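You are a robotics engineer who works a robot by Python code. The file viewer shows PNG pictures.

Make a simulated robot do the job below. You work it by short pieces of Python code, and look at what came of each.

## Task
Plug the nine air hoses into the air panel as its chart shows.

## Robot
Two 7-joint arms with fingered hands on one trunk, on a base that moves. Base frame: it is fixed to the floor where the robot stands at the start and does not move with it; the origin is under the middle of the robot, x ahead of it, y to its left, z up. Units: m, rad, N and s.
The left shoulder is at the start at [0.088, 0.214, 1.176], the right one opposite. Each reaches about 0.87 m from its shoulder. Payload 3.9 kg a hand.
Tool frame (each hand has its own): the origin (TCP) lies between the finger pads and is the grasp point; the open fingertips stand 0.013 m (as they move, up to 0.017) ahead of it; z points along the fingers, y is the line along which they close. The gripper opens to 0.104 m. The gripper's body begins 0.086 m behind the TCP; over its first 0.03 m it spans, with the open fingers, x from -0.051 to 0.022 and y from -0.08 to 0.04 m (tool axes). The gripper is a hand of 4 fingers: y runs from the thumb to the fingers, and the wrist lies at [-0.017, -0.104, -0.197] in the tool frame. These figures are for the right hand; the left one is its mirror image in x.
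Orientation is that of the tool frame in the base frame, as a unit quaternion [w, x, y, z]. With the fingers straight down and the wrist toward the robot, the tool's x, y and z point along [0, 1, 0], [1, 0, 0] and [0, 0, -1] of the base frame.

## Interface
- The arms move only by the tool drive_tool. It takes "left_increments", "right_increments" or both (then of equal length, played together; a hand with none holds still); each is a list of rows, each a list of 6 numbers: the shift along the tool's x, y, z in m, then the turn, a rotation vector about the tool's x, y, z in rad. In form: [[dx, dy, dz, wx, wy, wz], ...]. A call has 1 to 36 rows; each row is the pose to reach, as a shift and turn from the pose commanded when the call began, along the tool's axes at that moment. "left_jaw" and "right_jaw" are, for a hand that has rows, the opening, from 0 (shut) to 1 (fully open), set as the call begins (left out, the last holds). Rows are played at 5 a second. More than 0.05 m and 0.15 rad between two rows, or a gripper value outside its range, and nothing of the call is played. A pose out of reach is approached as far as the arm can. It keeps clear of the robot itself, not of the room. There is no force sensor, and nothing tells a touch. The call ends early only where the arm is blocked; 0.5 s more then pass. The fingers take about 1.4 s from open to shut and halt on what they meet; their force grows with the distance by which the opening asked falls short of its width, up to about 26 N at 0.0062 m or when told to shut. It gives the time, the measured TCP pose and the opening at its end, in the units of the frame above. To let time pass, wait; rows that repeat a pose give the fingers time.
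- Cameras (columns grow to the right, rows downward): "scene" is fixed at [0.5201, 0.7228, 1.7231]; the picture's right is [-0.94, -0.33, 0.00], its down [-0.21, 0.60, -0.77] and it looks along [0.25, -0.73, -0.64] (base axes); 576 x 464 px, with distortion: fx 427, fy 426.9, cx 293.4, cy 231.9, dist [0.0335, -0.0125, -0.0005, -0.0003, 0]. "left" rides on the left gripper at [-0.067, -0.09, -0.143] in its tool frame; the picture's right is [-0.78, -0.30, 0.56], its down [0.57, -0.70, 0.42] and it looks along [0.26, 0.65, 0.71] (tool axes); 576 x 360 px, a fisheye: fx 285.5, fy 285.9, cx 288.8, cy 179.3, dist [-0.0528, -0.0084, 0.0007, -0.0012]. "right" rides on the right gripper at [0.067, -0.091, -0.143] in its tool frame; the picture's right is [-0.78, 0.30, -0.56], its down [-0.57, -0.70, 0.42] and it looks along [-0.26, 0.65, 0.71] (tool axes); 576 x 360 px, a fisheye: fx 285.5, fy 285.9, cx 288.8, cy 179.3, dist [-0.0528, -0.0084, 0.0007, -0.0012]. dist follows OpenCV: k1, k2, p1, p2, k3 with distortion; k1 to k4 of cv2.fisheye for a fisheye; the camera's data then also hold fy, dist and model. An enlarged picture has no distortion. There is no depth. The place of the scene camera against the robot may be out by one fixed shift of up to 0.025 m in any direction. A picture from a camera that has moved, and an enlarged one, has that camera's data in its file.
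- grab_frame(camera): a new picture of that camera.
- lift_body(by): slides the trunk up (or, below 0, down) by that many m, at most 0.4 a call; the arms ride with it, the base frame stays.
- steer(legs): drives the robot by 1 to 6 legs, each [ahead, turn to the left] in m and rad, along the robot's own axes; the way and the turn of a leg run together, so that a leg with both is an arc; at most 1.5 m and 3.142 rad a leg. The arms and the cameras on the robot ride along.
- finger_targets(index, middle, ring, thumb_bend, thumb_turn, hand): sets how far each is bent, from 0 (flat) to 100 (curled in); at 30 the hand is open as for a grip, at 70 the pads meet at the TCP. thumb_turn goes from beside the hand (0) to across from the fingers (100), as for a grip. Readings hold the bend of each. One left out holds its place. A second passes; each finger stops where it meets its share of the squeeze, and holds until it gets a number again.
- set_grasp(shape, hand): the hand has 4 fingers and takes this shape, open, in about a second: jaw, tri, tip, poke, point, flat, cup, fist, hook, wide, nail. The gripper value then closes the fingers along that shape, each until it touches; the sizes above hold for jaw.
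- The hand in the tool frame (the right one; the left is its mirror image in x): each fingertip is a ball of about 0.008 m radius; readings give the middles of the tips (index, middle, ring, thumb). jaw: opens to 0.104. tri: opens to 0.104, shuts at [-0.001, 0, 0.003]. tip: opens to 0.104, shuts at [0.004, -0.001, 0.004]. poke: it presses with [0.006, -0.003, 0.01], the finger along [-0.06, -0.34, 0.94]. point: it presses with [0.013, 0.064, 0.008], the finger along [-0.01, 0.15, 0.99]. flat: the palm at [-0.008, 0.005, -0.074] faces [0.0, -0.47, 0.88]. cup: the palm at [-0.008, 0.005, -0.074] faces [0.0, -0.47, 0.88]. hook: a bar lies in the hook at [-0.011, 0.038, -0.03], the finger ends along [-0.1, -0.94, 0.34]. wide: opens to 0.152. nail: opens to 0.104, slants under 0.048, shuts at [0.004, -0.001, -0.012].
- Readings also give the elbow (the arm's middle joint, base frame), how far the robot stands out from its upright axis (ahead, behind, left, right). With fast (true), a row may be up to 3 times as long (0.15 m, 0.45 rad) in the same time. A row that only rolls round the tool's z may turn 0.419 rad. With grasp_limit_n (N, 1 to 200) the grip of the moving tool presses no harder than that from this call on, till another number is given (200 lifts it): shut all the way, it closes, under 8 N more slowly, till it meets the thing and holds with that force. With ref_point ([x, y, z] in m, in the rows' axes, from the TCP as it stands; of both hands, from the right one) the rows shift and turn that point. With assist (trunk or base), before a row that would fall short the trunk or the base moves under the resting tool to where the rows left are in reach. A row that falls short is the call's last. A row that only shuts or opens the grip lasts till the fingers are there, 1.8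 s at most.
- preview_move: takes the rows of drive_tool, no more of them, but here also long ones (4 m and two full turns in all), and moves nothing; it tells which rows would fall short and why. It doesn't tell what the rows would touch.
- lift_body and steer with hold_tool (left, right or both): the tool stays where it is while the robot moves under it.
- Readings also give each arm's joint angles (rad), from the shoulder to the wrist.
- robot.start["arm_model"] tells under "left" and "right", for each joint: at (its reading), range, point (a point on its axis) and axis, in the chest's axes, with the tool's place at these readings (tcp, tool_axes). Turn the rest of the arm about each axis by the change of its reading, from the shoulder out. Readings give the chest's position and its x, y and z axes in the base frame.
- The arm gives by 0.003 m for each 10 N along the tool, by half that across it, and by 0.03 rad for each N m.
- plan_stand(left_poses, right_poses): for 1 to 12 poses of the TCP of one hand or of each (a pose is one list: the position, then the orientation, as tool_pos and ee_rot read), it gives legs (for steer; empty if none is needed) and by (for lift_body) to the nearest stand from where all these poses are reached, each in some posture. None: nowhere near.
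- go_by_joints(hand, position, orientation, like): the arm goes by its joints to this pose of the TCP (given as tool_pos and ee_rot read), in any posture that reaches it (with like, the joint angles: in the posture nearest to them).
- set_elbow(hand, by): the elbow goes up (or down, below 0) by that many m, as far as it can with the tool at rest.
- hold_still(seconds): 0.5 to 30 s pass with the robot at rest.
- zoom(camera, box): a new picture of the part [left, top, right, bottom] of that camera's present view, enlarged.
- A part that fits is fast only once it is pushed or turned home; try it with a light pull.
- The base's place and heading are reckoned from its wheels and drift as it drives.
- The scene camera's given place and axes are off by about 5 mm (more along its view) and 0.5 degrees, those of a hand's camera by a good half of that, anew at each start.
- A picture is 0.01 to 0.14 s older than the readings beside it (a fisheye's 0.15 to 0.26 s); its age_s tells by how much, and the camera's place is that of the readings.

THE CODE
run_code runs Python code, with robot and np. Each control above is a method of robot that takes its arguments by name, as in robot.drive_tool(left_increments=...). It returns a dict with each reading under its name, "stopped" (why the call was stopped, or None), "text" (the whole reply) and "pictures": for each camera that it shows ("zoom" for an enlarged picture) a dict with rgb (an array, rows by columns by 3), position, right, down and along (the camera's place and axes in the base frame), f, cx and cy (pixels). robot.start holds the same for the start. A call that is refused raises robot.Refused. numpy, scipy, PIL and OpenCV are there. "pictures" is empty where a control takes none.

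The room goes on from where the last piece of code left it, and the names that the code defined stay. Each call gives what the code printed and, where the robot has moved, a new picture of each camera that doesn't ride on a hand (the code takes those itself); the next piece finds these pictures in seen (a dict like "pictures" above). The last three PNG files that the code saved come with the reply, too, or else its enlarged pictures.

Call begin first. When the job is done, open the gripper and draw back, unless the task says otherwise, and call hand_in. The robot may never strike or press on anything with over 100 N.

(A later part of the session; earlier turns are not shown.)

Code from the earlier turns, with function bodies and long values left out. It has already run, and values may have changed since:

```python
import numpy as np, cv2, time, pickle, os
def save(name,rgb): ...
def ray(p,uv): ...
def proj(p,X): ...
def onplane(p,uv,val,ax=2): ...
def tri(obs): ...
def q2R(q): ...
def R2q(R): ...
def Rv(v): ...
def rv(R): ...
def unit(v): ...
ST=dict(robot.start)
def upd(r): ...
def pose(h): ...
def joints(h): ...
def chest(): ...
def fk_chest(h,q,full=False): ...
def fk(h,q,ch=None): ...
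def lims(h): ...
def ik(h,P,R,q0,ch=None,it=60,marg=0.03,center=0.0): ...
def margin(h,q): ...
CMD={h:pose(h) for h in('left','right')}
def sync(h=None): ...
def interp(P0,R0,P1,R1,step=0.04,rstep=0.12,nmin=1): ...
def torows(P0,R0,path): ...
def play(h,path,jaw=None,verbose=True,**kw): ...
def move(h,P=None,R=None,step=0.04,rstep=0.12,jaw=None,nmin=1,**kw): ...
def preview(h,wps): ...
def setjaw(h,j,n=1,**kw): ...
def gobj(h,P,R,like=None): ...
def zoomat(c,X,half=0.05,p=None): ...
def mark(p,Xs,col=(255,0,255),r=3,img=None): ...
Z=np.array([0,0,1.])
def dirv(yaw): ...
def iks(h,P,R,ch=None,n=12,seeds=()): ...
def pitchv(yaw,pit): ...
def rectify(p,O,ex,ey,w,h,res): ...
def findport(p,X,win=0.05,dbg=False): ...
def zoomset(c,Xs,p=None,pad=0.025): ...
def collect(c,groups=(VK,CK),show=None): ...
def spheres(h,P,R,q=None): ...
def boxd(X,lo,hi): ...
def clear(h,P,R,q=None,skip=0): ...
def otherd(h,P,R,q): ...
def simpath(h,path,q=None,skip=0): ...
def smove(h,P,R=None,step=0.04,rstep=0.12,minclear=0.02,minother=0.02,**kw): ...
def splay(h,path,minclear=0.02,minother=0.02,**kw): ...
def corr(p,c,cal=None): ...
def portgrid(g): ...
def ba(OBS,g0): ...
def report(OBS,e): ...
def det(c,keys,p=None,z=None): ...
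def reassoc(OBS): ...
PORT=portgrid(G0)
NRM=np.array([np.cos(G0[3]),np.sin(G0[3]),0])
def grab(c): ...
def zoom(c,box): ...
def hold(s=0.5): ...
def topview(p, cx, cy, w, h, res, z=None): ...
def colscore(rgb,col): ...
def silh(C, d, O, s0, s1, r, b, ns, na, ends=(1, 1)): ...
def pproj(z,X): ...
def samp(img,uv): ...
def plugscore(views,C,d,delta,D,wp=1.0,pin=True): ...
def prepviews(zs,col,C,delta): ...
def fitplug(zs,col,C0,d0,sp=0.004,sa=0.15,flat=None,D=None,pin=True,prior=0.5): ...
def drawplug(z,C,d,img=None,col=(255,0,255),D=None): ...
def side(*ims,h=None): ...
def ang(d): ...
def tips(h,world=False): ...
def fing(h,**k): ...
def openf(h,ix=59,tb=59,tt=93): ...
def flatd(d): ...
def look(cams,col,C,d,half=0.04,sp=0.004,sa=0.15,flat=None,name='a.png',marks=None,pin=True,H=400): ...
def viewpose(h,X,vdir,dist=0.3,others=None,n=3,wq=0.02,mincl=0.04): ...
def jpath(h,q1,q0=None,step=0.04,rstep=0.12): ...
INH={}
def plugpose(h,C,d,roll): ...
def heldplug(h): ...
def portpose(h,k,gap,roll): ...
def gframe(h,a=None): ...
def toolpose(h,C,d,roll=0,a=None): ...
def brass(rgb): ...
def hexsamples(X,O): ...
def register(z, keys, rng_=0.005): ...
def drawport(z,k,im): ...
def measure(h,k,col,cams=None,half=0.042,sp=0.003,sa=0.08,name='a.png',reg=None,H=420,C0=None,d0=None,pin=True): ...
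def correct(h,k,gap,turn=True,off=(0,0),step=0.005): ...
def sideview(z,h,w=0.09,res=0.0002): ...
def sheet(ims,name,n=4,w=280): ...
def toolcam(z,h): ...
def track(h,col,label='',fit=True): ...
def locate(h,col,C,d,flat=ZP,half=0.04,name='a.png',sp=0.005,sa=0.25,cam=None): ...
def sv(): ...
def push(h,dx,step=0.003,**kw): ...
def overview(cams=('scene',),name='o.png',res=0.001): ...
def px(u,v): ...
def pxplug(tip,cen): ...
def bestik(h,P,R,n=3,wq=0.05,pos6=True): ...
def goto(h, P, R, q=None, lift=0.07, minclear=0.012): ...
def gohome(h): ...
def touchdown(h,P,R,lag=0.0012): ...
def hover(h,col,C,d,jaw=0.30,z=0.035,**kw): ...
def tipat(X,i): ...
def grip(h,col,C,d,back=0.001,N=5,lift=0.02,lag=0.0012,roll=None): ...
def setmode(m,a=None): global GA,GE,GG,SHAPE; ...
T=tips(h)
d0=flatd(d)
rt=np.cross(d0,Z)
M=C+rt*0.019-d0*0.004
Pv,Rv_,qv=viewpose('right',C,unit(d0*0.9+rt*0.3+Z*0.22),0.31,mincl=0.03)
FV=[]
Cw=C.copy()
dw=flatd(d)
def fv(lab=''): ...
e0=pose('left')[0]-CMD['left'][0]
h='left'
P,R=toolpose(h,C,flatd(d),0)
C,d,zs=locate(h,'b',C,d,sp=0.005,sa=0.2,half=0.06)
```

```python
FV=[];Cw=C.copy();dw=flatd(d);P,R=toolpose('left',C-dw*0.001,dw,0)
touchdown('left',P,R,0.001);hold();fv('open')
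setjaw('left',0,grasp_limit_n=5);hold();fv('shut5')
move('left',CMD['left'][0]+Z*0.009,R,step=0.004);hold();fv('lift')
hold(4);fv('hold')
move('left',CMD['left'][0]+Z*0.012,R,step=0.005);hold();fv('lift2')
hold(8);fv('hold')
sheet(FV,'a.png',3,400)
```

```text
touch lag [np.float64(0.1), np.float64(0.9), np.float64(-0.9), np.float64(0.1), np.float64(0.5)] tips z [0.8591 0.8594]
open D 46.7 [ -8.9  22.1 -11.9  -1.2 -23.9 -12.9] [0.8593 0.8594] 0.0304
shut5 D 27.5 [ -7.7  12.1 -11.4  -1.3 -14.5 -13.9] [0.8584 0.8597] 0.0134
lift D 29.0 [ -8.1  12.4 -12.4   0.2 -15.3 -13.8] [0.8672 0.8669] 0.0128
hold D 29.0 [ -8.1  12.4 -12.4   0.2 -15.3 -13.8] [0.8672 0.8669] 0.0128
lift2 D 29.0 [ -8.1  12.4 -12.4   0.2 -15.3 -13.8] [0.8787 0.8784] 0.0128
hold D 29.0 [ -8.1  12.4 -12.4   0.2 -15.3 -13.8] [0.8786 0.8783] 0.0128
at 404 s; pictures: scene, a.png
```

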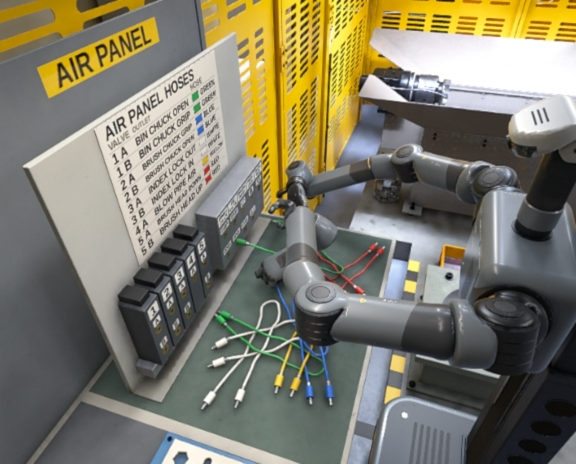

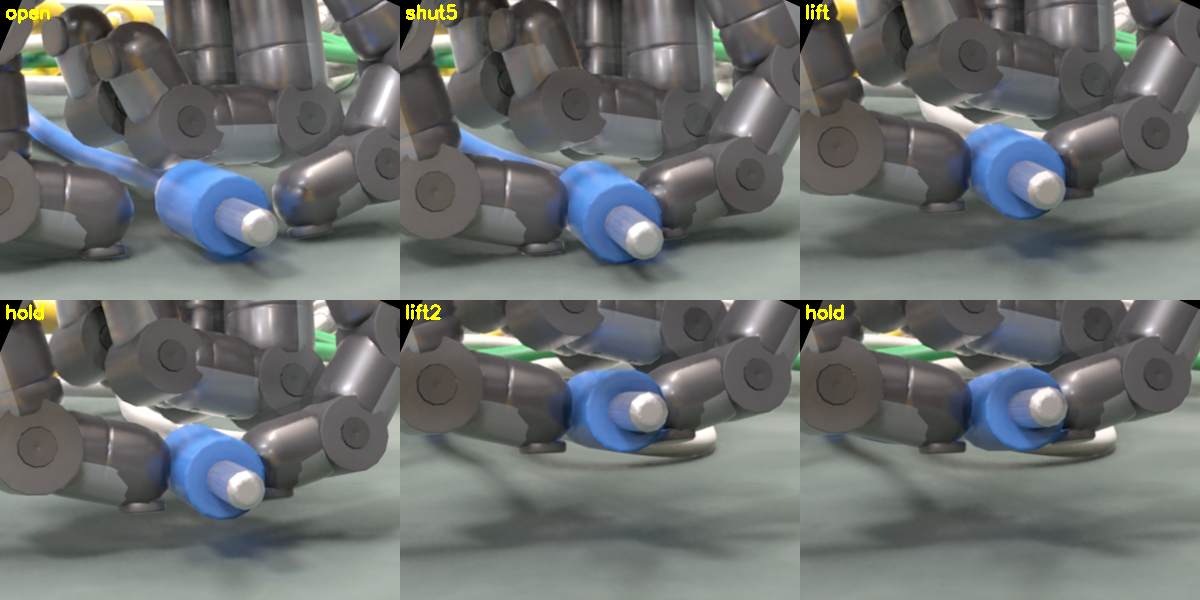

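```python
def pitchnow(h,col,Cg,dg,lab):
    zs=[zoomat(h,Cg,0.04),zoomat('right' if h=='left' else 'left',Cg,0.04)];C_,d_,s=fitplug(zs,col,Cg,dg,0.003,0.15);T=tips(h,True)
    print('   ',lab,'plug z-tips z %.1f'%((C_[2]-T[:,2].mean())*1e3),ang(d_),'s %.0f'%s);return C_,d_
FV=[];move('left',P-Z*0.001,R,step=0.006);setjaw('left',0.27);hold()
C,d,zs=locate('left','b',C,d,sp=0.003,sa=0.1,name=None);dw=flatd(d);Cw=C.copy()
P,R=toolpose('left',C-dw*0.001,dw,0);move('left',P-Z*0.003,R)
setjaw('left',0,grasp_limit_n=15);hold();fv('nail15');C_,d_=pitchnow('left','b',C,d,'shut')
move('left',P+Z*0.02,R,step=0.006);hold(3);fv('lift20');C_,d_=pitchnow('left','b',C_+Z*0.022,d_,'20')
move('left',P+Z*0.04,R,step=0.006);hold(3);Cw=C+Z*0.02;fv('lift40');C_,d_=pitchnow('left','b',C_+Z*0.02,d_,'40')
move('left',P-Z*0.001,R,step=0.008);setjaw('left',0.27);move('left',P+Z*0.03,R)
setmode('tip');P,R=toolpose('left',C,dw,0);move('left',P+Z*0.045,R);upd(robot.set_grasp(shape='tip',hand='left'));setjaw('left',0.27);move('left',P+Z*0.012,R);hold()
C,d,zs=locate('left','b',C,d,sp=0.004,sa=0.15,name=None);dw=flatd(d);Cw=C.copy()
P,R=toolpose('left',C-dw*0.001,dw,0);touchdown('left',P,R,0.0008)
setjaw('left',0,grasp_limit_n=200);hold();fv('tip26');C_,d_=pitchnow('left','b',C,d,'shut')
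move('left',P+Z*0.02,R,step=0.006);hold(3);fv('lift20');C_,d_=pitchnow('left','b',C_+Z*0.021,d_,'20')
move('left',P+Z*0.04,R,step=0.006);hold(3);Cw=C+Z*0.02;fv('lift40');C_,d_=pitchnow('left','b',C_+Z*0.02,d_,'40')
sheet(FV,'a.png',3,400)
```

```text
plug [ 0.8568 -0.047   0.86  ] (-53.9, -0.5) score 39.7
nail15 D 26.8 [ -8.1   9.8 -11.4  -0.1 -15.7 -13.8] [0.8602 0.8609] 0.0101
    shut plug z-tips z -1.5 (-60.1, -0.8) s 30
lift20 D 26.8 [ -8.1   9.8 -11.4  -0.1 -15.7 -13.8] [0.882  0.8827] 0.0104
    20 plug z-tips z -1.2 (-57.6, 9.4) s 34
lift40 D 27.3 [ -7.9   9.5 -11.9  -0.9 -16.9 -12.6] [0.9012 0.9006] 0.009
    40 plug z-tips z -0.7 (-61.1, 9.8) s 29
plug [ 0.8573 -0.0515  0.86  ] (-53.8, -0.4) score 35.9
touch lag [np.float64(1.7), np.float64(2.1)] tips z [0.8612 0.8611]
tip26 D 24.9 [ -7.8  10.1   2.9   3.  -12.3   2.9] [0.8642 0.8603] 0.0089
    shut plug z-tips z -1.7 (-65.6, 6.3) s 26
lift20 D 23.8 [ -7.8   9.5   4.    0.1 -12.8   1.8] [0.8816 0.881 ] 0.0103
    20 plug z-tips z -5.7 (-61.0, 4.7) s 33
lift40 D 20.0 [ -6.2 -11.4  -2.4   5.1   5.1  -1.7] [0.9063 0.8979] 0.0002
    40 plug z-tips z -13.0 (-55.0, 7.0) s 25
at 443 s; pictures: scene, a.png
```

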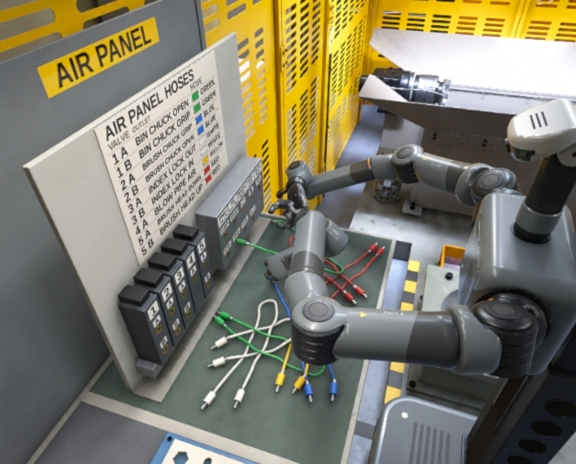

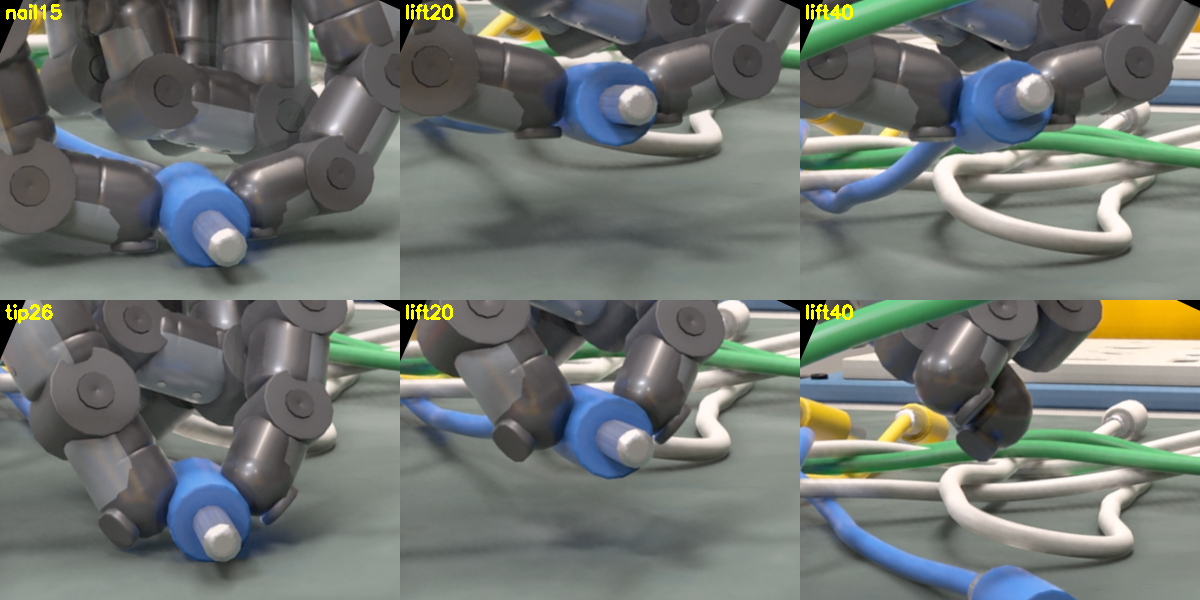

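```python
h='left';setjaw(h,0.3,grasp_limit_n=5);move(h,CMD[h][0]+Z*0.01);setmode('nail',24)
upd(robot.set_grasp(shape='nail',hand=h));setjaw(h,0.29)
P,R=toolpose(h,C,flatd(d),0);move(h,P+Z*0.035,R);hold()
C,d,zs=locate(h,'b',C+[-0.005,-0.01,0],d,sp=0.008,sa=0.2,half=0.06)
# panel geometry from the scene and the right camera
zs1=zoom('scene',[110,150,290,380]);save('b.png',cv2.resize(zs1['rgb'],None,fx=1.5,fy=1.5,interpolation=cv2.INTER_CUBIC))
```

```text
plug [ 0.8618 -0.0482  0.86  ] (-51.8, -0.8) score 32.3
at 450 s; pictures: scene, a.png, b.png
```

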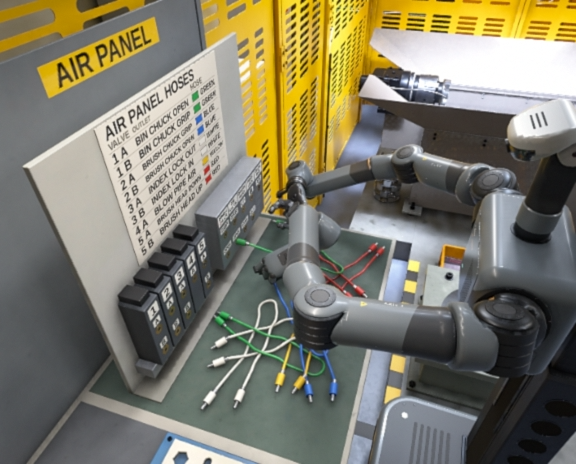

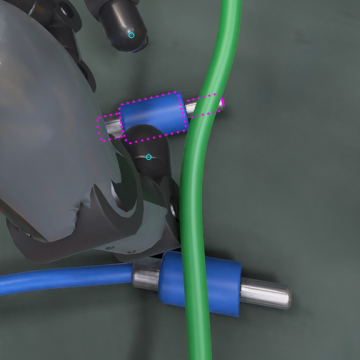

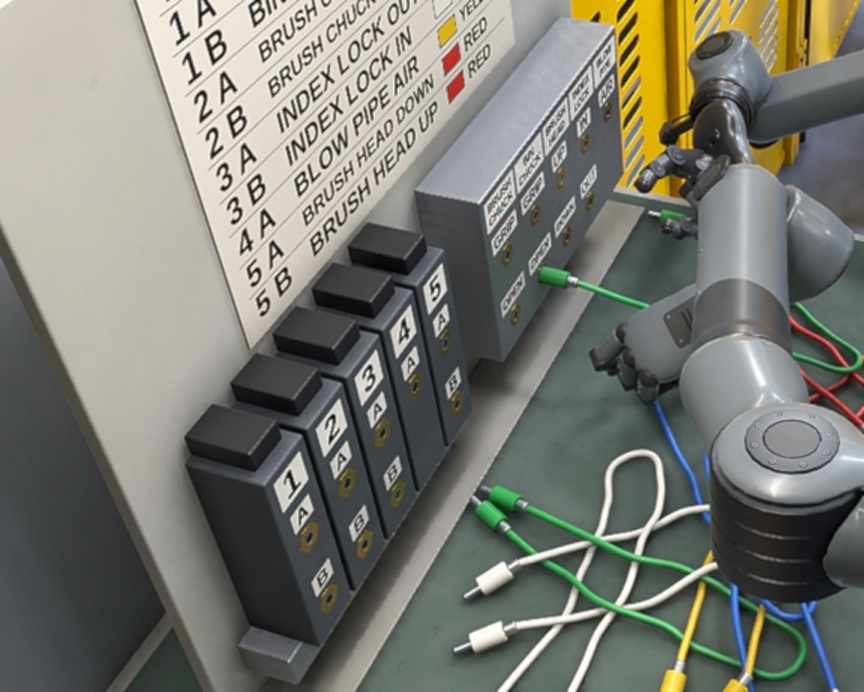

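```python
def onface(p,uv,off=0):
    d_=ray(p,uv);t=((PORT['5B']+NRM*off-p['position'])@NRM)/(d_@NRM);return p['position']+d_*t
def f2(X): return np.array([(X-PORT['5B'])@NRM,X[1],X[2]])
a_=onface(zs1,np.array([480,205])/1.5);b_=onplane(zs1,np.array([417,191])/1.5,a_[2]);print('outlet top',f2(a_),f2(b_),'bottom',f2(onface(zs1,np.array([503,361])/1.5)),'far top',f2(onface(zs1,np.array([613,25])/1.5)))
a_=onface(zs1,np.array([265,474])/1.5);b_=onplane(zs1,np.array([187,463])/1.5,a_[2]);print('valve top',f2(a_),f2(b_),'bottom',f2(onface(zs1,np.array([320,645])/1.5)))
for uv in ((250,454),(186,436)): print('solenoid',f2(onplane(zs1,np.array(uv)/1.5,a_[1]-0.005,1)))
FV=[];dw=flatd(d);Cw=C.copy();P,R=toolpose('left',C-dw*0.005,dw,0)
move('left',P+Z*0.012,R);touchdown('left',P-Z*0.0005,R,0.001);fv('open')
setjaw('left',0,grasp_limit_n=12);hold();fv('nail12');C_,d_=pitchnow('left','b',C,d,'shut')
move('left',P+Z*0.02,R,step=0.006);hold(1);fv('lift20');C_,d_=pitchnow('left','b',C_+Z*0.022,d_,'20')
move('left',P+Z*0.04,R,step=0.006);hold(3);Cw=C+Z*0.02;fv('lift40');C_,d_=pitchnow('left','b',C_+Z*0.02,d_,'40')
sheet(FV,'a.png',4,300)
Pp,Rp=pose('left');INH['left']=(Rp.T@(C_-Pp),Rp.T@d_);print(INH['left'],ST['left_bend'])
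```

```text
outlet top [-0.      0.0184  1.0961] [0.0577 0.0185 1.0961] bottom [-0.      0.0191  0.9197] far top [ 0.     -0.2754  1.1015]
valve top [0.     0.3227 1.1052] [0.0526 0.3314 1.1052] bottom [0.     0.3258 0.921 ]
solenoid [0.0121 0.3177 1.1142]
solenoid [0.0608 0.3177 1.1133]
touch lag [np.float64(0.9), np.float64(-2.2), np.float64(0.5), np.float64(0.1), np.float64(1.4)] tips z [0.8591 0.8593]
open D 47.7 [ -9.5  22.2 -11.8  -0.5 -24.6 -13.2] [0.8591 0.8593] 0.0307
nail12 D 27.8 [ -7.7   8.6 -11.9  -0.9 -18.3 -13.8] [0.8582 0.8587] 0.011
    shut plug z-tips z 0.3 (-57.5, 1.8) s 35
lift20 D 27.1 [ -7.7   8.6 -11.9   0.2 -17.3 -13.2] [0.8815 0.8809] 0.0086
    20 plug z-tips z -0.8 (-58.3, 6.2) s 41
lift40 D 27.3 [ -7.7   8.6 -11.9  -0.3 -17.6 -13.8] [0.9011 0.9013] 0.0086
    40 plug z-tips z -0.9 (-56.2, 12.3) s 40
(array([-0.0083, -0.0079, -0.0098]), array([-0.9453, -0.2606,  0.1964])) [75.0, 100.0, 100.0, 50.0, 100.0]
at 464 s; pictures: scene, a.png
```

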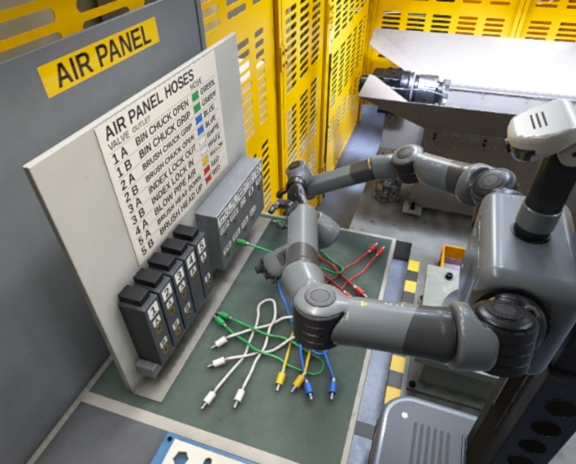

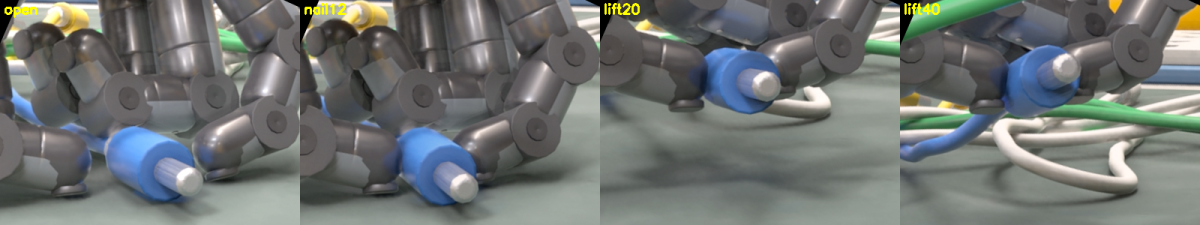

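```python
P0,R0=CMD['left'];T=tips('left');ew=R0@unit(T[0]-T[1]);Cp=P0+R0@T.mean(0);ew*=np.sign(np.cross(ew,dw)[2])
for deg in (12,24,0,-12,-24,0):
    Rr_=Rv(ew*np.radians(deg));move('left',Cp+Rr_@(P0-Cp),Rr_@R0,rstep=0.07);hold(1)
    Cg,dg=heldplug('left');C_,d_=pitchnow('left','b',Cg,dg,'hand %d'%deg);Pp,Rp=pose('left');INH['left']=(Rp.T@(C_-Pp),Rp.T@d_);print('      a_eff %.1f'%np.degrees(np.arcsin(INH['left'][1][2])),(INH['left'][0]*1e3).round(1),(tips('left').ravel()*1e3).round(1))
FV=[];fv('end');sheet(FV,'a.png',1,300)
```

```text
hand 12 plug z-tips z -1.6 (-55.2, 20.1) s 39
      a_eff 15.6 [ -4.8  -5.4 -10.2] [ -7.7   8.6 -11.9  -0.3 -17.6 -13.8]
    hand 24 plug z-tips z -0.1 (-55.2, 27.9) s 35
      a_eff 19.7 [ -5.6  -5.3 -10.7] [ -7.7   8.6 -11.9  -0.3 -17.6 -13.8]
    hand 0 plug z-tips z -1.4 (-57.3, 12.8) s 42
      a_eff 10.7 [ -6.4  -4.4 -10. ] [ -8.6   8.6 -10.9  -0.3 -17.6 -13.8]
    hand -12 plug z-tips z -3.9 (-54.8, 4.6) s 40
      a_eff 7.2 [-7.  -3.6 -8.3] [ -8.1   8.5 -12.2  -1.7 -18.4 -13.3]
    hand -24 plug z-tips z -4.7 (-57.1, -4.7) s 36
      a_eff 4.4 [-5.5 -4.7 -7.8] [ -8.1   8.5 -12.2  -0.1 -16.8 -12.8]
    hand 0 plug z-tips z -1.4 (-58.1, 14.2) s 41
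      a_eff 9.1 [ -6.3  -4.5 -10. ] [ -8.1   8.5 -12.2  -0.1 -16.8 -12.8]
end D 26.5 [ -8.1   8.5 -12.2  -0.1 -16.8 -12.8] [0.9025 0.9013] 0.0082
at 477 s; pictures: scene, a.png
```

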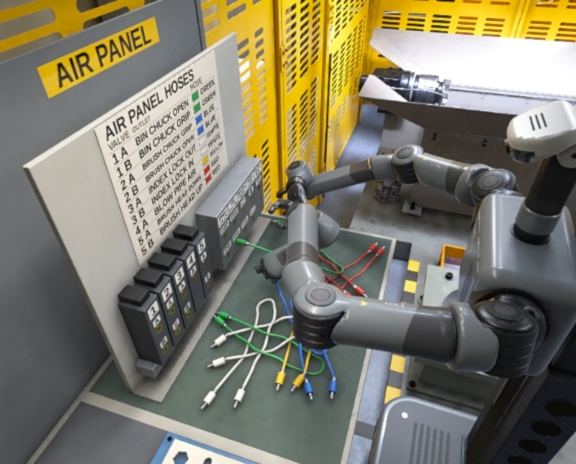

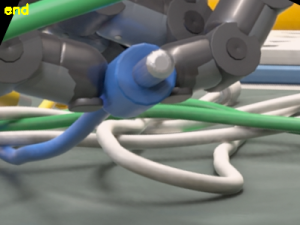

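```python
def putdown_test():
    global C,d,dw,Cw
    Pp,Rp=CMD['left'];zt_=tips('left',True)[:,2].mean();move('left',Pp-Z*(zt_-0.862),step=0.008);setjaw('left',0.27);move('left',CMD['left'][0]+Z*0.03)
putdown_test()
setmode('tip',33);P,R=toolpose('left',C,dw,0);move('left',P+Z*0.045,R);upd(robot.set_grasp(shape='tip',hand='left'));setjaw('left',0.27,grasp_limit_n=200)
FV=[]
def trial(jaw,lab,back=0.001,**kw):
    global C,d,dw,Cw
    P,R=toolpose('left',C,dw,0);move('left',P+Z*0.012,R,step=0.015);hold()
    C,d,zs=locate('left','b',C,d,sp=0.005,sa=0.15,name=None);dw=flatd(d);Cw=C.copy()
    P,R=toolpose('left',C-dw*back,dw,0);touchdown('left',P,R,0.0008)
    setjaw('left',jaw,**kw);hold();fv(lab);C_,d_=pitchnow('left','b',C,d,'shut')
    for hh in (0.02,0.04):
        move('left',P+Z*hh,R,step=0.006);hold(3);Cw=C+Z*(hh-0.02);fv('lift%d'%(hh*1000));C_,d_=pitchnow('left','b',C_+Z*0.02,d_,str(hh))
        T=tips('left')
        if np.linalg.norm(T[0]-T[1])<0.0245: break
    putdown_test()
trial(0.11,'tip j.11');trial(0.085,'tip j.085')
sheet(FV,'a.png',3,360)
```

```text
plug [ 0.8667 -0.046   0.86  ] (-50.7, -0.8) score 45.0
touch lag [np.float64(-0.8), np.float64(-1.4), np.float64(0.2), np.float64(2.2)] tips z [0.8617 0.8612]
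tip j.11 D 26.2 [ -8.3  10.1   3.4  -0.9 -15.    3.1] [0.8618 0.8603] 0.0135
    shut plug z-tips z -4.2 (-61.9, 9.9) s 31
lift20 D 27.4 [ -7.9  12.2   3.7   0.8 -13.8   3. ] [0.8792 0.8773] 0.0115
    0.02 plug z-tips z -16.9 (-56.9, 4.2) s 27
lift40 D 27.4 [ -7.9  12.2   3.7   0.8 -13.8   3. ] [0.8993 0.8974] 0.0115
    0.04 plug z-tips z -15.1 (-60.9, 10.3) s 20
plug [ 0.8681 -0.045   0.86  ] (-50.0, -0.5) score 38.6
touch lag [np.float64(-1.5), np.float64(0.3), np.float64(1.5)] tips z [0.8613 0.8612]
tip j.085 D 26.5 [ -7.8   8.9   3.    0.6 -16.2   2.3] [0.863  0.8614] 0.0107
    shut plug z-tips z -5.4 (-62.0, 9.6) s 29
lift20 D 25.7 [ -7.9  11.7   4.7   0.2 -12.6   3. ] [0.8806 0.8797] 0.0074
    0.02 plug z-tips z -17.8 (-63.5, 21.3) s 25
lift40 D 25.7 [ -7.9  11.7   4.7   0.2 -12.6   3. ] [0.9002 0.8993] 0.0074
    0.04 plug z-tips z -19.9 (-59.2, 10.1) s 18
at 527 s; pictures: scene, a.png
```

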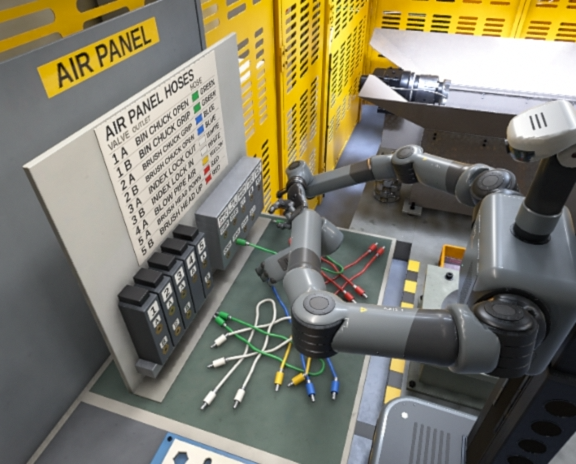

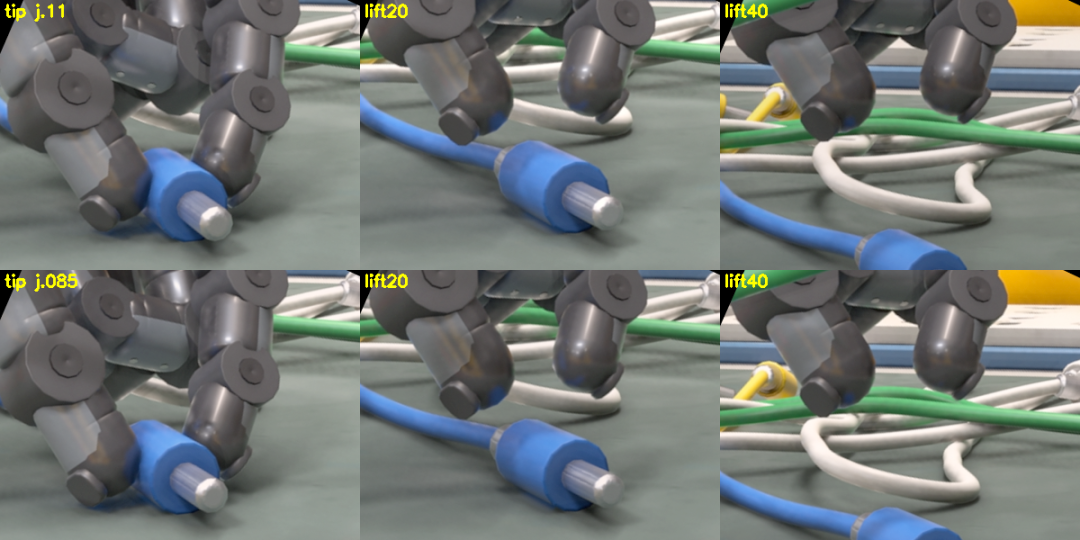

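```python
FV=[];setjaw('left',0.27)
setmode('tip',25);trial(0.0,'a25 12N',grasp_limit_n=12)
setmode('tip',15);trial(0.0,'a15 12N',grasp_limit_n=12)
sheet(FV,'a.png',3,400)
```

```text
plug [ 0.8688 -0.0456  0.86  ] (-49.5, 0.1) score 42.1
touch lag [np.float64(-0.9), np.float64(0.5), np.float64(1.8)] tips z [0.8615 0.8612]
a25 12N D 25.3 [ -7.7  11.4   3.6   0.2 -12.6   2.7] [0.8631 0.8621] 0.0076
    shut plug z-tips z -5.6 (-61.8, 2.4) s 28
lift20 D 27.1 [ -8.   12.6   4.9  -0.3 -13.3   2.6] [0.8804 0.8807] 0.0073
    0.02 plug z-tips z -4.1 (-58.8, 4.2) s 33
lift40 D 25.2 [ -7.4  11.8   4.1   0.4 -12.2   3.4] [0.9012 0.8999] 0.0071
    0.04 plug z-tips z -9.1 (-74.0, 8.7) s 21
!! short left 0.0129 0.019 t: 546.5
left_tool_pos: [0.8646, -0.0424, 0.8753]
left_ee_rot: [0.201, 0.297, 0.929, -0.091]
left_gripper_width: 0.0
left_shape: tip
left_bend: [71.0, 100.0, 100.0, 70.0, 100.0]
left_fingertips: [[-0.0063, 0.0008, 0.0031], [0.0106, -0.0029, -0.0563], [0.0306, -0.0059, -0.0639], [0.0024, -0.005, 0.0018]]
left_joint angles: [1.443, 0.51, -1.389, 1.473, -2.335, 1.508, -0.721]
left_elbow: [0.6385, 0.2
!! short left 0.011 0.017 t: 548.2
left_tool_pos: [0.8664, -0.0434, 0.8945]
left_ee_rot: [0.193, 0.299, 0.93, -0.09]
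left_gripper_width: 0.027
left_shape: tip
left_bend: [59.0, 93.0, 95.0, 60.0, 100.0]
left_fingertips: [[-0.0088, 0.0211, 0.0041], [0.0107, -0.0039, -0.0461], [0.0305, -0.0064, -0.0537], [-0.0006, -0.024, 0.0028]]
left_joint angles: [1.475, 0.527, -1.368, 1.482, -2.293, 1.536, -0.752]
left_elbow: [0.6378, 0.2
plug [ 0.8721 -0.0462  0.86  ] (-48.8, 0.1) score 37.8
touch lag [np.float64(-0.6), np.float64(1.2)] tips z [0.8611 0.8624]
a15 12N D 27.5 [ -8.   11.5   4.2   1.4 -14.3   2.8] [0.8604 0.8598] 0.008
    shut plug z-tips z -0.9 (-56.7, 0.3) s 27
lift20 D 25.8 [ -7.6  11.8   4.3  -0.6 -13.    3.3] [0.8785 0.878 ] 0.0066
    0.02 plug z-tips z -4.4 (-55.6, 3.2) s 34
lift40 D 25.6 [ -7.9  10.8   4.5  -0.3 -13.6   3.8] [0.8972 0.8963] 0.0055
    0.04 plug z-tips z -3.8 (-57.6, 8.1) s 32
at 567 s; pictures: scene, a.png
```

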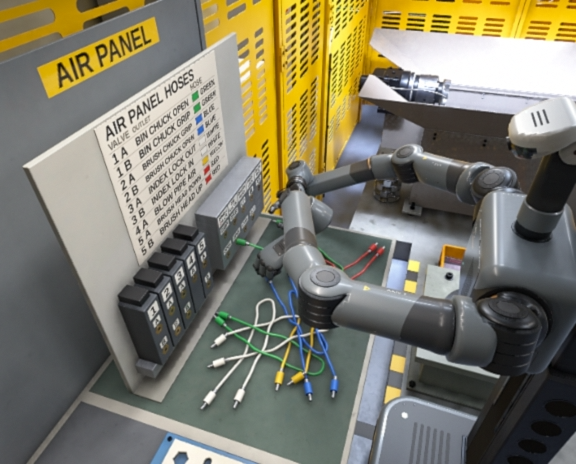

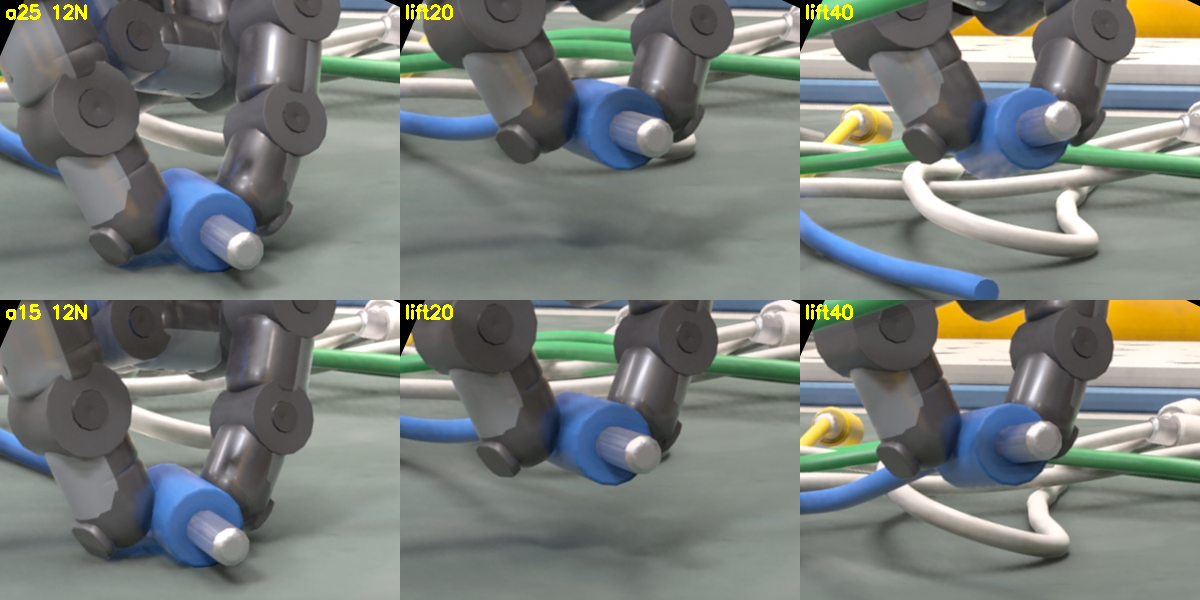

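```python
s_=open('/workdir/lib2.py').read()
exec(s_[s_.index('def play'):s_.index('def move')].replace("print('!! short',h,round(e,4),round(er,3),r['text'][:400] if not r.get('stopped') else '');sync(h);return False","print('!! short',h,round(e,4),round(er,3),[k for k in r if 'short' in k or 'reach' in k]);(sync(h) if r.get('stopped') else None);return False"))
open('/workdir/lib2.py','w').write(s_.replace("print('!! short',h,round(e,4),round(er,3),r['text'][:400] if not r.get('stopped') else '');sync(h);return False","print('!! short',h,round(e,4),round(er,3),[k for k in r if 'short' in k or 'reach' in k]);(sync(h) if r.get('stopped') else None);return False"))
hold();sync('left');setmode('tip',28);P,R=toolpose('left',C,dw,0);move('left',P+Z*0.045,R);setjaw('left',0.27,grasp_limit_n=12)
g,u,up=gframe('left')
for m in (0,10,20,30,45,60,66,72,76,80,85,90):
    r=fing('left',middle=m,ring=100);T=np.array(r['left_fingertips']);print(m,r['left_bend'],T[1],'up %.1f'%((T[1]-g)@up*1e3),'ring',T[2])
fing('left',middle=0);FV=[];Cw=C+Z*0.04;fv('mid0');sheet(FV,'a.png',1,400)
```

```text
0 [60.0, 86.0, 100.0, 59.0, 100.0] [ 0.0118  0.0003 -0.0339] up 25.4 ring [ 0.0301 -0.01   -0.0607]
10 [60.0, 77.0, 100.0, 59.0, 100.0] [ 0.0108  0.0092 -0.0193] up 12.3 ring [ 0.0301 -0.01   -0.0607]
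20 [60.0, 64.0, 100.0, 60.0, 100.0] [ 0.0105  0.0249 -0.0093] up 2.6 ring [ 0.0301 -0.01   -0.0607]
30 [60.0, 46.0, 100.0, 57.0, 100.0] [ 0.0109  0.0428 -0.0029] up -4.5 ring [ 0.0301 -0.01   -0.0607]
45 [60.0, 46.0, 100.0, 56.0, 100.0] [0.0115 0.0388 0.0031] up -9.8 ring [ 0.0301 -0.01   -0.0607]
60 [60.0, 57.0, 100.0, 58.0, 100.0] [0.0113 0.0239 0.0055] up -10.9 ring [ 0.0301 -0.01   -0.0607]
66 [60.0, 66.0, 100.0, 60.0, 100.0] [0.0101 0.0129 0.0043] up -8.5 ring [ 0.0301 -0.01   -0.0607]
72 [60.0, 72.0, 100.0, 60.0, 100.0] [0.01   0.0043 0.0008] up -4.8 ring [ 0.0301 -0.01   -0.0607]
76 [60.0, 76.0, 100.0, 60.0, 100.0] [ 0.0112 -0.0031 -0.0068] up 1.9 ring [ 0.0301 -0.01   -0.0607]
80 [60.0, 80.0, 100.0, 60.0, 100.0] [ 0.0105 -0.0078 -0.0149] up 9.7 ring [ 0.0301 -0.01   -0.0607]
85 [60.0, 84.0, 100.0, 59.0, 100.0] [ 0.011  -0.0121 -0.0259] up 19.5 ring [ 0.0301 -0.01   -0.0607]
90 [60.0, 89.0, 100.0, 59.0, 100.0] [ 0.0106 -0.0148 -0.0356] up 28.5 ring [ 0.0301 -0.01   -0.0607]
mid0 D 44.3 [ -9.1  20.8   4.1   0.5 -22.4   3.2] [0.9036 0.9031] 0.0298
at 584 s; pictures: scene, a.png
```

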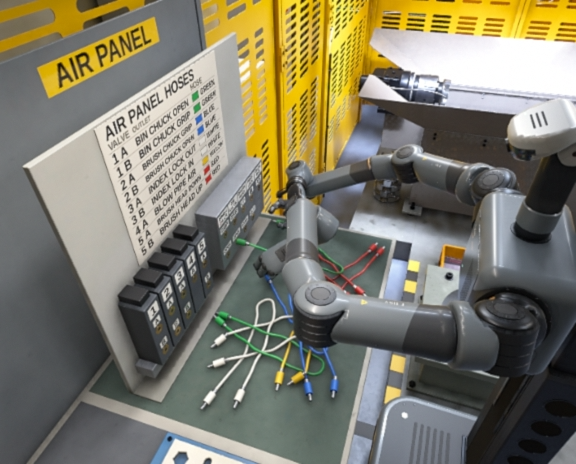

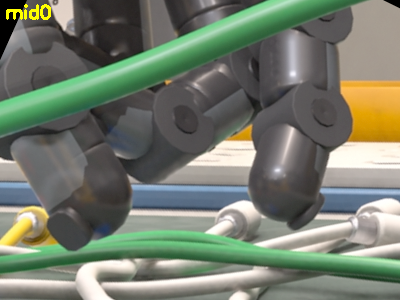

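```python
def pm(l): T=np.array(ST['left_fingertips']);print(l,ST['t'],ST['left_bend'],(T[1]*1e3).round(1),'up %.1f'%((T[1]-g)@up*1e3),(tips('left').ravel()*1e3).round(1))
pm('now')
hold(0.5);pm('hold')
fing('left',ring=100);pm('left out')
hold(1);pm('hold')
for i in range(4): hold(1);pm('hold')
fing('left',middle=0);pm('0')
for i in range(4): hold(1);pm('hold')
FV=[];fv('mid0');sheet(FV,'a.png',1,200)
```

```text
now 583.8 [60.0, 80.0, 100.0, 59.0, 100.0] [ 11.5  -4.1 -19.5] up 13.1 [ -9.1  20.8   4.1   0.5 -22.4   3.2]
hold 584.3 [60.0, 76.0, 100.0, 60.0, 100.0] [ 11.2   5.  -11.8] up 5.8 [ -9.1  20.8   4.1   0.6 -22.3   2.6]
left out 585.6 [60.0, 57.0, 100.0, 59.0, 100.0] [11.  27.1  0.1] up -6.1 [ -9.1  20.8   4.1   0.3 -23.7   2.9]
hold 586.6 [60.0, 38.0, 100.0, 56.0, 100.0] [10.4 49.8  1.9] up -9.0 [ -9.1  20.8   4.1   0.3 -23.7   2.9]
hold 587.6 [60.0, 23.0, 100.0, 52.0, 100.0] [10.6 71.2 -2.1] up -6.9 [ -9.1  20.8   4.1   0.3 -23.7   2.9]
hold 588.6 [60.0, 12.0, 100.0, 50.0, 100.0] [11.2 90.1 -9.6] up -1.8 [ -9.1  20.8   4.1   0.3 -23.7   2.9]
hold 589.6 [60.0, 8.0, 100.0, 50.0, 100.0] [ 11.1  96.1 -11.6] up -0.4 [ -9.1  20.8   4.1   0.3 -23.7   2.9]
hold 590.6 [60.0, 3.0, 100.0, 50.0, 100.0] [ 11.8 102.1 -15.9] up 2.7 [ -9.1  20.8   4.1   0.3 -23.7   2.9]
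0 591.5 [60.0, 0.0, 100.0, 52.0, 100.0] [ 10.1 105.4 -19.3] up 6.3 [ -9.1  20.8   4.1   0.5 -22.1   2.9]
hold 592.5 [60.0, 0.0, 100.0, 53.0, 100.0] [ 10.1 105.4 -19.3] up 6.3 [ -9.1  20.8   4.1   0.5 -22.1   2.9]
hold 593.5 [60.0, 0.0, 100.0, 53.0, 100.0] [ 10.1 105.4 -19.3] up 6.3 [ -9.1  20.8   4.1   0.5 -22.1   2.9]
hold 594.5 [60.0, 0.0, 100.0, 53.0, 100.0] [ 10.1 105.4 -19.3] up 6.3 [ -9.1  20.8   4.1   0.5 -22.1   2.9]
hold 595.5 [60.0, 0.0, 100.0, 53.0, 100.0] [ 10.1 105.4 -19.3] up 6.3 [ -9.1  20.8   4.1   0.5 -22.1   2.9]
mid0 D 44.0 [ -9.1  20.8   4.1   0.5 -22.1   2.9] [0.9036 0.9033] 0.0292
at 596 s; pictures: scene, a.png
```

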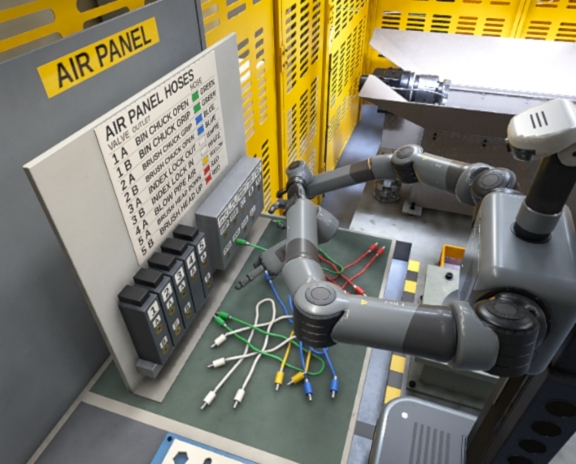

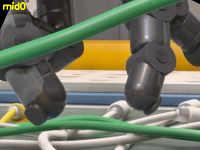

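```python
FV=[];setmode('tip',27)
P,R=toolpose('left',C,dw,0);move('left',P+Z*0.012,R,step=0.015);hold()
C,d,zs=locate('left','b',C,d,sp=0.005,sa=0.15,name=None);dw=flatd(d);Cw=C.copy()
P,R=toolpose('left',C-dw*0.001,dw,0);touchdown('left',P,R,0.0008);fv('open')
fing('left',index=74,thumb_bend=74);pm('shut');fing('left',middle=72);pm('mid');fv('shut')
move('left',P+Z*0.013,R,step=0.007);pm('lift');hold(1);pm('h');hold(1);pm('h');fv('lift13');hold(1.5);pm('h');fv('middle')
C_,d_=pitchnow('left','b',C+Z*0.013,d,'13')
for hh in (0.025,0.04):
    move('left',P+Z*hh,R,step=0.006);hold(3);Cw=C+Z*(hh-0.02);fv('lift%d'%(hh*1000));pm('h');C_,d_=pitchnow('left','b',C_+Z*0.0135,d_,str(hh))
sheet(FV,'a.png',3,400)
```

```text
plug [ 0.8705 -0.0471  0.86  ] (-50.2, 1.0) score 39.9
touch lag [np.float64(0.6), np.float64(1.9)] tips z [0.8607 0.8603]
open D 44.0 [ -9.1  20.8   4.1   0.5 -22.1   2.9] [0.8607 0.8603] 0.0295
shut 600.5 [71.0, 0.0, 100.0, 45.0, 100.0] [ 10.1 105.4 -19.3] up 6.3 [ -7.3   6.9   1.1  -0.7 -19.4   3.7]
mid 601.9 [72.0, 12.0, 100.0, 64.0, 100.0] [11.1 88.  -5.3] up -5.5 [ -7.7   4.8  -0.3  -0.5 -21.    4.3]
shut D 27.2 [ -7.7   4.8  -0.3  -0.5 -21.    4.3] [0.8672 0.8614] 0.0118
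lift 602.8 [72.0, 17.0, 100.0, 65.0, 100.0] [10.8 80.8 -1.4] up -8.3 [ -7.1   4.    0.6   0.4 -19.1   3.9]
h 603.9 [74.0, 17.0, 100.0, 67.0, 100.0] [10.8 80.8 -1.4] up -8.3 [ -7.2  -1.4  -2.4  -0.6 -13.9   2.4]
h 604.9 [74.0, 17.0, 100.0, 67.0, 100.0] [10.8 80.8 -1.4] up -8.3 [ -7.2  -1.4  -2.4  -0.6 -13.9   2.4]
lift13 D 14.9 [ -7.2  -1.4  -2.4  -0.6 -13.9   2.4] [0.877  0.8706] 0.0
h 606.4 [74.0, 17.0, 100.0, 67.0, 100.0] [10.8 80.8 -1.4] up -8.3 [ -7.2  -1.4  -2.4  -0.6 -13.9   2.4]
middle D 14.9 [ -7.2  -1.4  -2.4  -0.6 -13.9   2.4] [0.8769 0.8705] 0.0
    13 plug z-tips z -16.2 (-53.7, 3.1) s 30
lift25 D 14.9 [ -7.2  -1.4  -2.4  -0.6 -13.9   2.4] [0.8898 0.8834] 0.0
h 610.2 [74.0, 17.0, 100.0, 67.0, 100.0] [10.8 80.8 -1.4] up -8.3 [ -7.2  -1.4  -2.4  -0.6 -13.9   2.4]
    0.025 plug z-tips z -28.6 (-50.7, -0.8) s 30
lift40 D 14.9 [ -7.2  -1.4  -2.4  -0.6 -13.9   2.4] [0.9037 0.8973] 0.0
h 614.0 [74.0, 17.0, 100.0, 67.0, 100.0] [10.8 80.8 -1.4] up -8.3 [ -7.2  -1.4  -2.4  -0.6 -13.9   2.4]
    0.04 plug z-tips z -42.5 (-50.7, -0.7) s 30
at 614 s; pictures: scene, a.png
```

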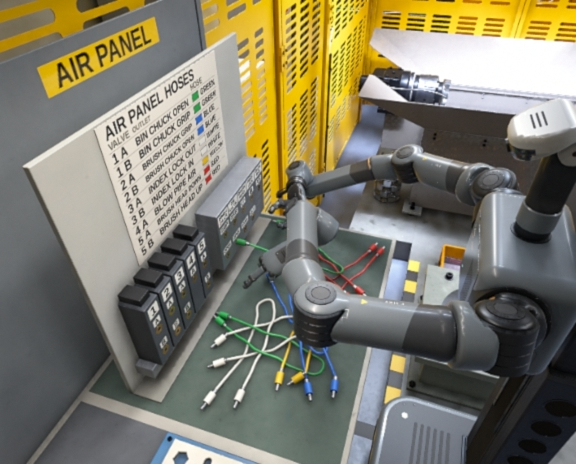

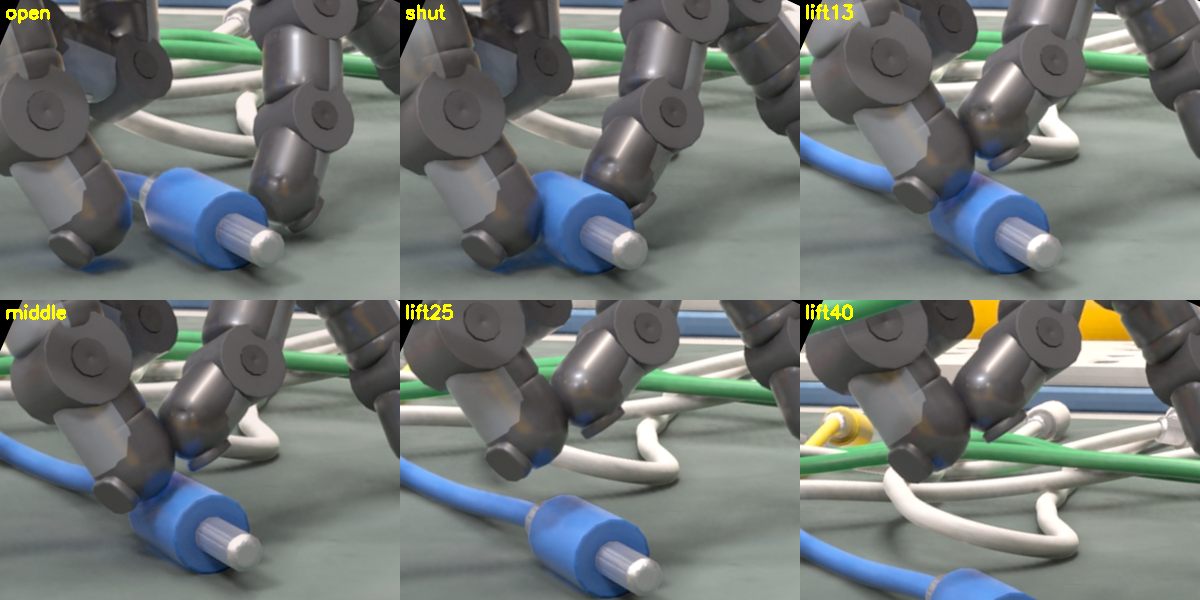

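```python
FV=[];setmode('nail',15);P,R=toolpose('left',C,dw,0);move('left',P+Z*0.05,R)
upd(robot.set_grasp(shape='nail',hand='left'));setjaw('left',0.29,grasp_limit_n=200);hold(1);pm('nail')
move('left',P+Z*0.018,R,step=0.015);hold()
C,d,zs=locate('left','b',C,d,sp=0.005,sa=0.15,name=None);dw=flatd(d);Cw=C.copy()
P,R=toolpose('left',C-dw*0.002,dw,0);touchdown('left',P-Z*0.0005,R,0.001)
setjaw('left',0,grasp_limit_n=12);hold();pm('shut')
move('left',P+Z*0.035,R,step=0.008);hold();Cw=C+Z*0.02;fv('lift35');C_,d_=pitchnow('left','b',C+Z*0.035,d,'35')
def inh(lab):
    global C_,d_
    C_,d_=pitchnow('left','b',C_,d_,lab);Pp,Rp=pose('left');INH['left']=(Rp.T@(C_-Pp),Rp.T@d_);print('      inhand',(INH['left'][0]*1e3).round(1),INH['left'][1].round(2))
inh('');fing('left',middle=40);pm('out');hold(1);pm('out');fv('out');hold(1.5);pm('out');fv('out');inh('out')
fing('left',middle=74);pm('in');hold(1.5);pm('in');fv('74');inh('74')
fing('left',middle=79);pm('in');fv('79');inh('79')
fing('left',middle=83);pm('in');fv('83');inh('83')
sheet(FV,'a.png',3,400)
```

```text
nail 618.7 [70.0, 93.0, 95.0, 50.0, 100.0] [ 10.8  -3.2 -46.9] up 37.7 [ -9.2  21.4 -12.1   0.1 -24.5 -13.1]
plug [ 0.8695 -0.0488  0.86  ] (-51.9, 0.7) score 34.1
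touch lag [np.float64(0.5), np.float64(0.9), np.float64(1.9)] tips z [0.859  0.8596]
shut 625.6 [74.0, 99.0, 100.0, 50.0, 100.0] [ 10.4  -3.5 -55. ] up 45.0 [ -7.4   9.8 -10.5  -0.7 -17.3 -13. ]
lift35 D 28.0 [ -7.4   9.8 -10.5  -0.7 -17.3 -13. ] [0.8945 0.896 ] 0.009
    35 plug z-tips z 0.5 (-56.0, 10.3) s 36
     plug z-tips z 0.6 (-55.9, 12.1) s 36
      inhand [ -4.9  -4.6 -12.1] [-0.96 -0.26  0.05]
out 633.5 [75.0, 91.0, 100.0, 50.0, 100.0] [ 11.1  -0.7 -43.9] up 34.7 [ -9.5  10.2 -12.6  -0.8 -16.6 -13. ]
out 634.6 [75.0, 90.0, 100.0, 50.0, 100.0] [ 11.3  -1.2 -42.2] up 33.1 [ -9.5  10.2 -12.6  -0.8 -16.6 -13. ]
out D 28.2 [ -9.5  10.2 -12.6  -0.8 -16.6 -13. ] [0.897 0.896] 0.0128
out 636.7 [75.0, 90.0, 100.0, 50.0, 100.0] [ 11.3  -1.2 -42.2] up 33.1 [ -9.5  10.2 -12.6  -0.8 -16.6 -13. ]
out D 28.2 [ -9.5  10.2 -12.6  -0.8 -16.6 -13. ] [0.8969 0.8959] 0.0128
    out plug z-tips z 0.1 (-55.0, 13.7) s 35
      inhand [ -5.9  -5.  -12.7] [-0.97 -0.24  0.02]
in 637.6 [75.0, 89.0, 100.0, 50.0, 100.0] [ 10.8  -3.2 -38.2] up 29.9 [ -9.5  10.2 -12.6  -0.8 -16.6 -13. ]
in 639.1 [75.0, 88.0, 100.0, 50.0, 100.0] [ 10.8  -3.2 -38.2] up 29.9 [ -9.5  10.2 -12.6  -0.8 -16.6 -13. ]
74 D 28.2 [ -9.5  10.2 -12.6  -0.8 -16.6 -13. ] [0.8969 0.8959] 0.0128
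    74 plug z-tips z 0.1 (-54.5, 13.8) s 36
      inhand [ -6.   -5.  -12.7] [-0.97 -0.24  0.01]
in 640.0 [75.0, 88.0, 100.0, 50.0, 100.0] [ 10.4  -7.  -35.8] up 28.2 [ -9.5  10.2 -12.6  -0.8 -16.6 -13. ]
79 D 28.2 [ -9.5  10.2 -12.6  -0.8 -16.6 -13. ] [0.8969 0.8959] 0.0129
    79 plug z-tips z 0.1 (-54.6, 14.6) s 35
      inhand [ -6.   -5.  -12.6] [-0.97 -0.24 -0.  ]
in 641.3 [75.0, 84.0, 100.0, 50.0, 100.0] [ 11.2  -5.9 -26.8] up 19.8 [ -8.2   8.9 -12.   -0.9 -17.2 -13.8]
83 D 27.2 [ -8.2   8.9 -12.   -0.9 -17.2 -13.8] [0.896  0.8967] 0.013
    83 plug z-tips z 0.0 (-52.5, 16.8) s 34
      inhand [ -6.1  -5.3 -12.5] [-0.98 -0.2  -0.04]
at 641 s; pictures: scene, a.png
```

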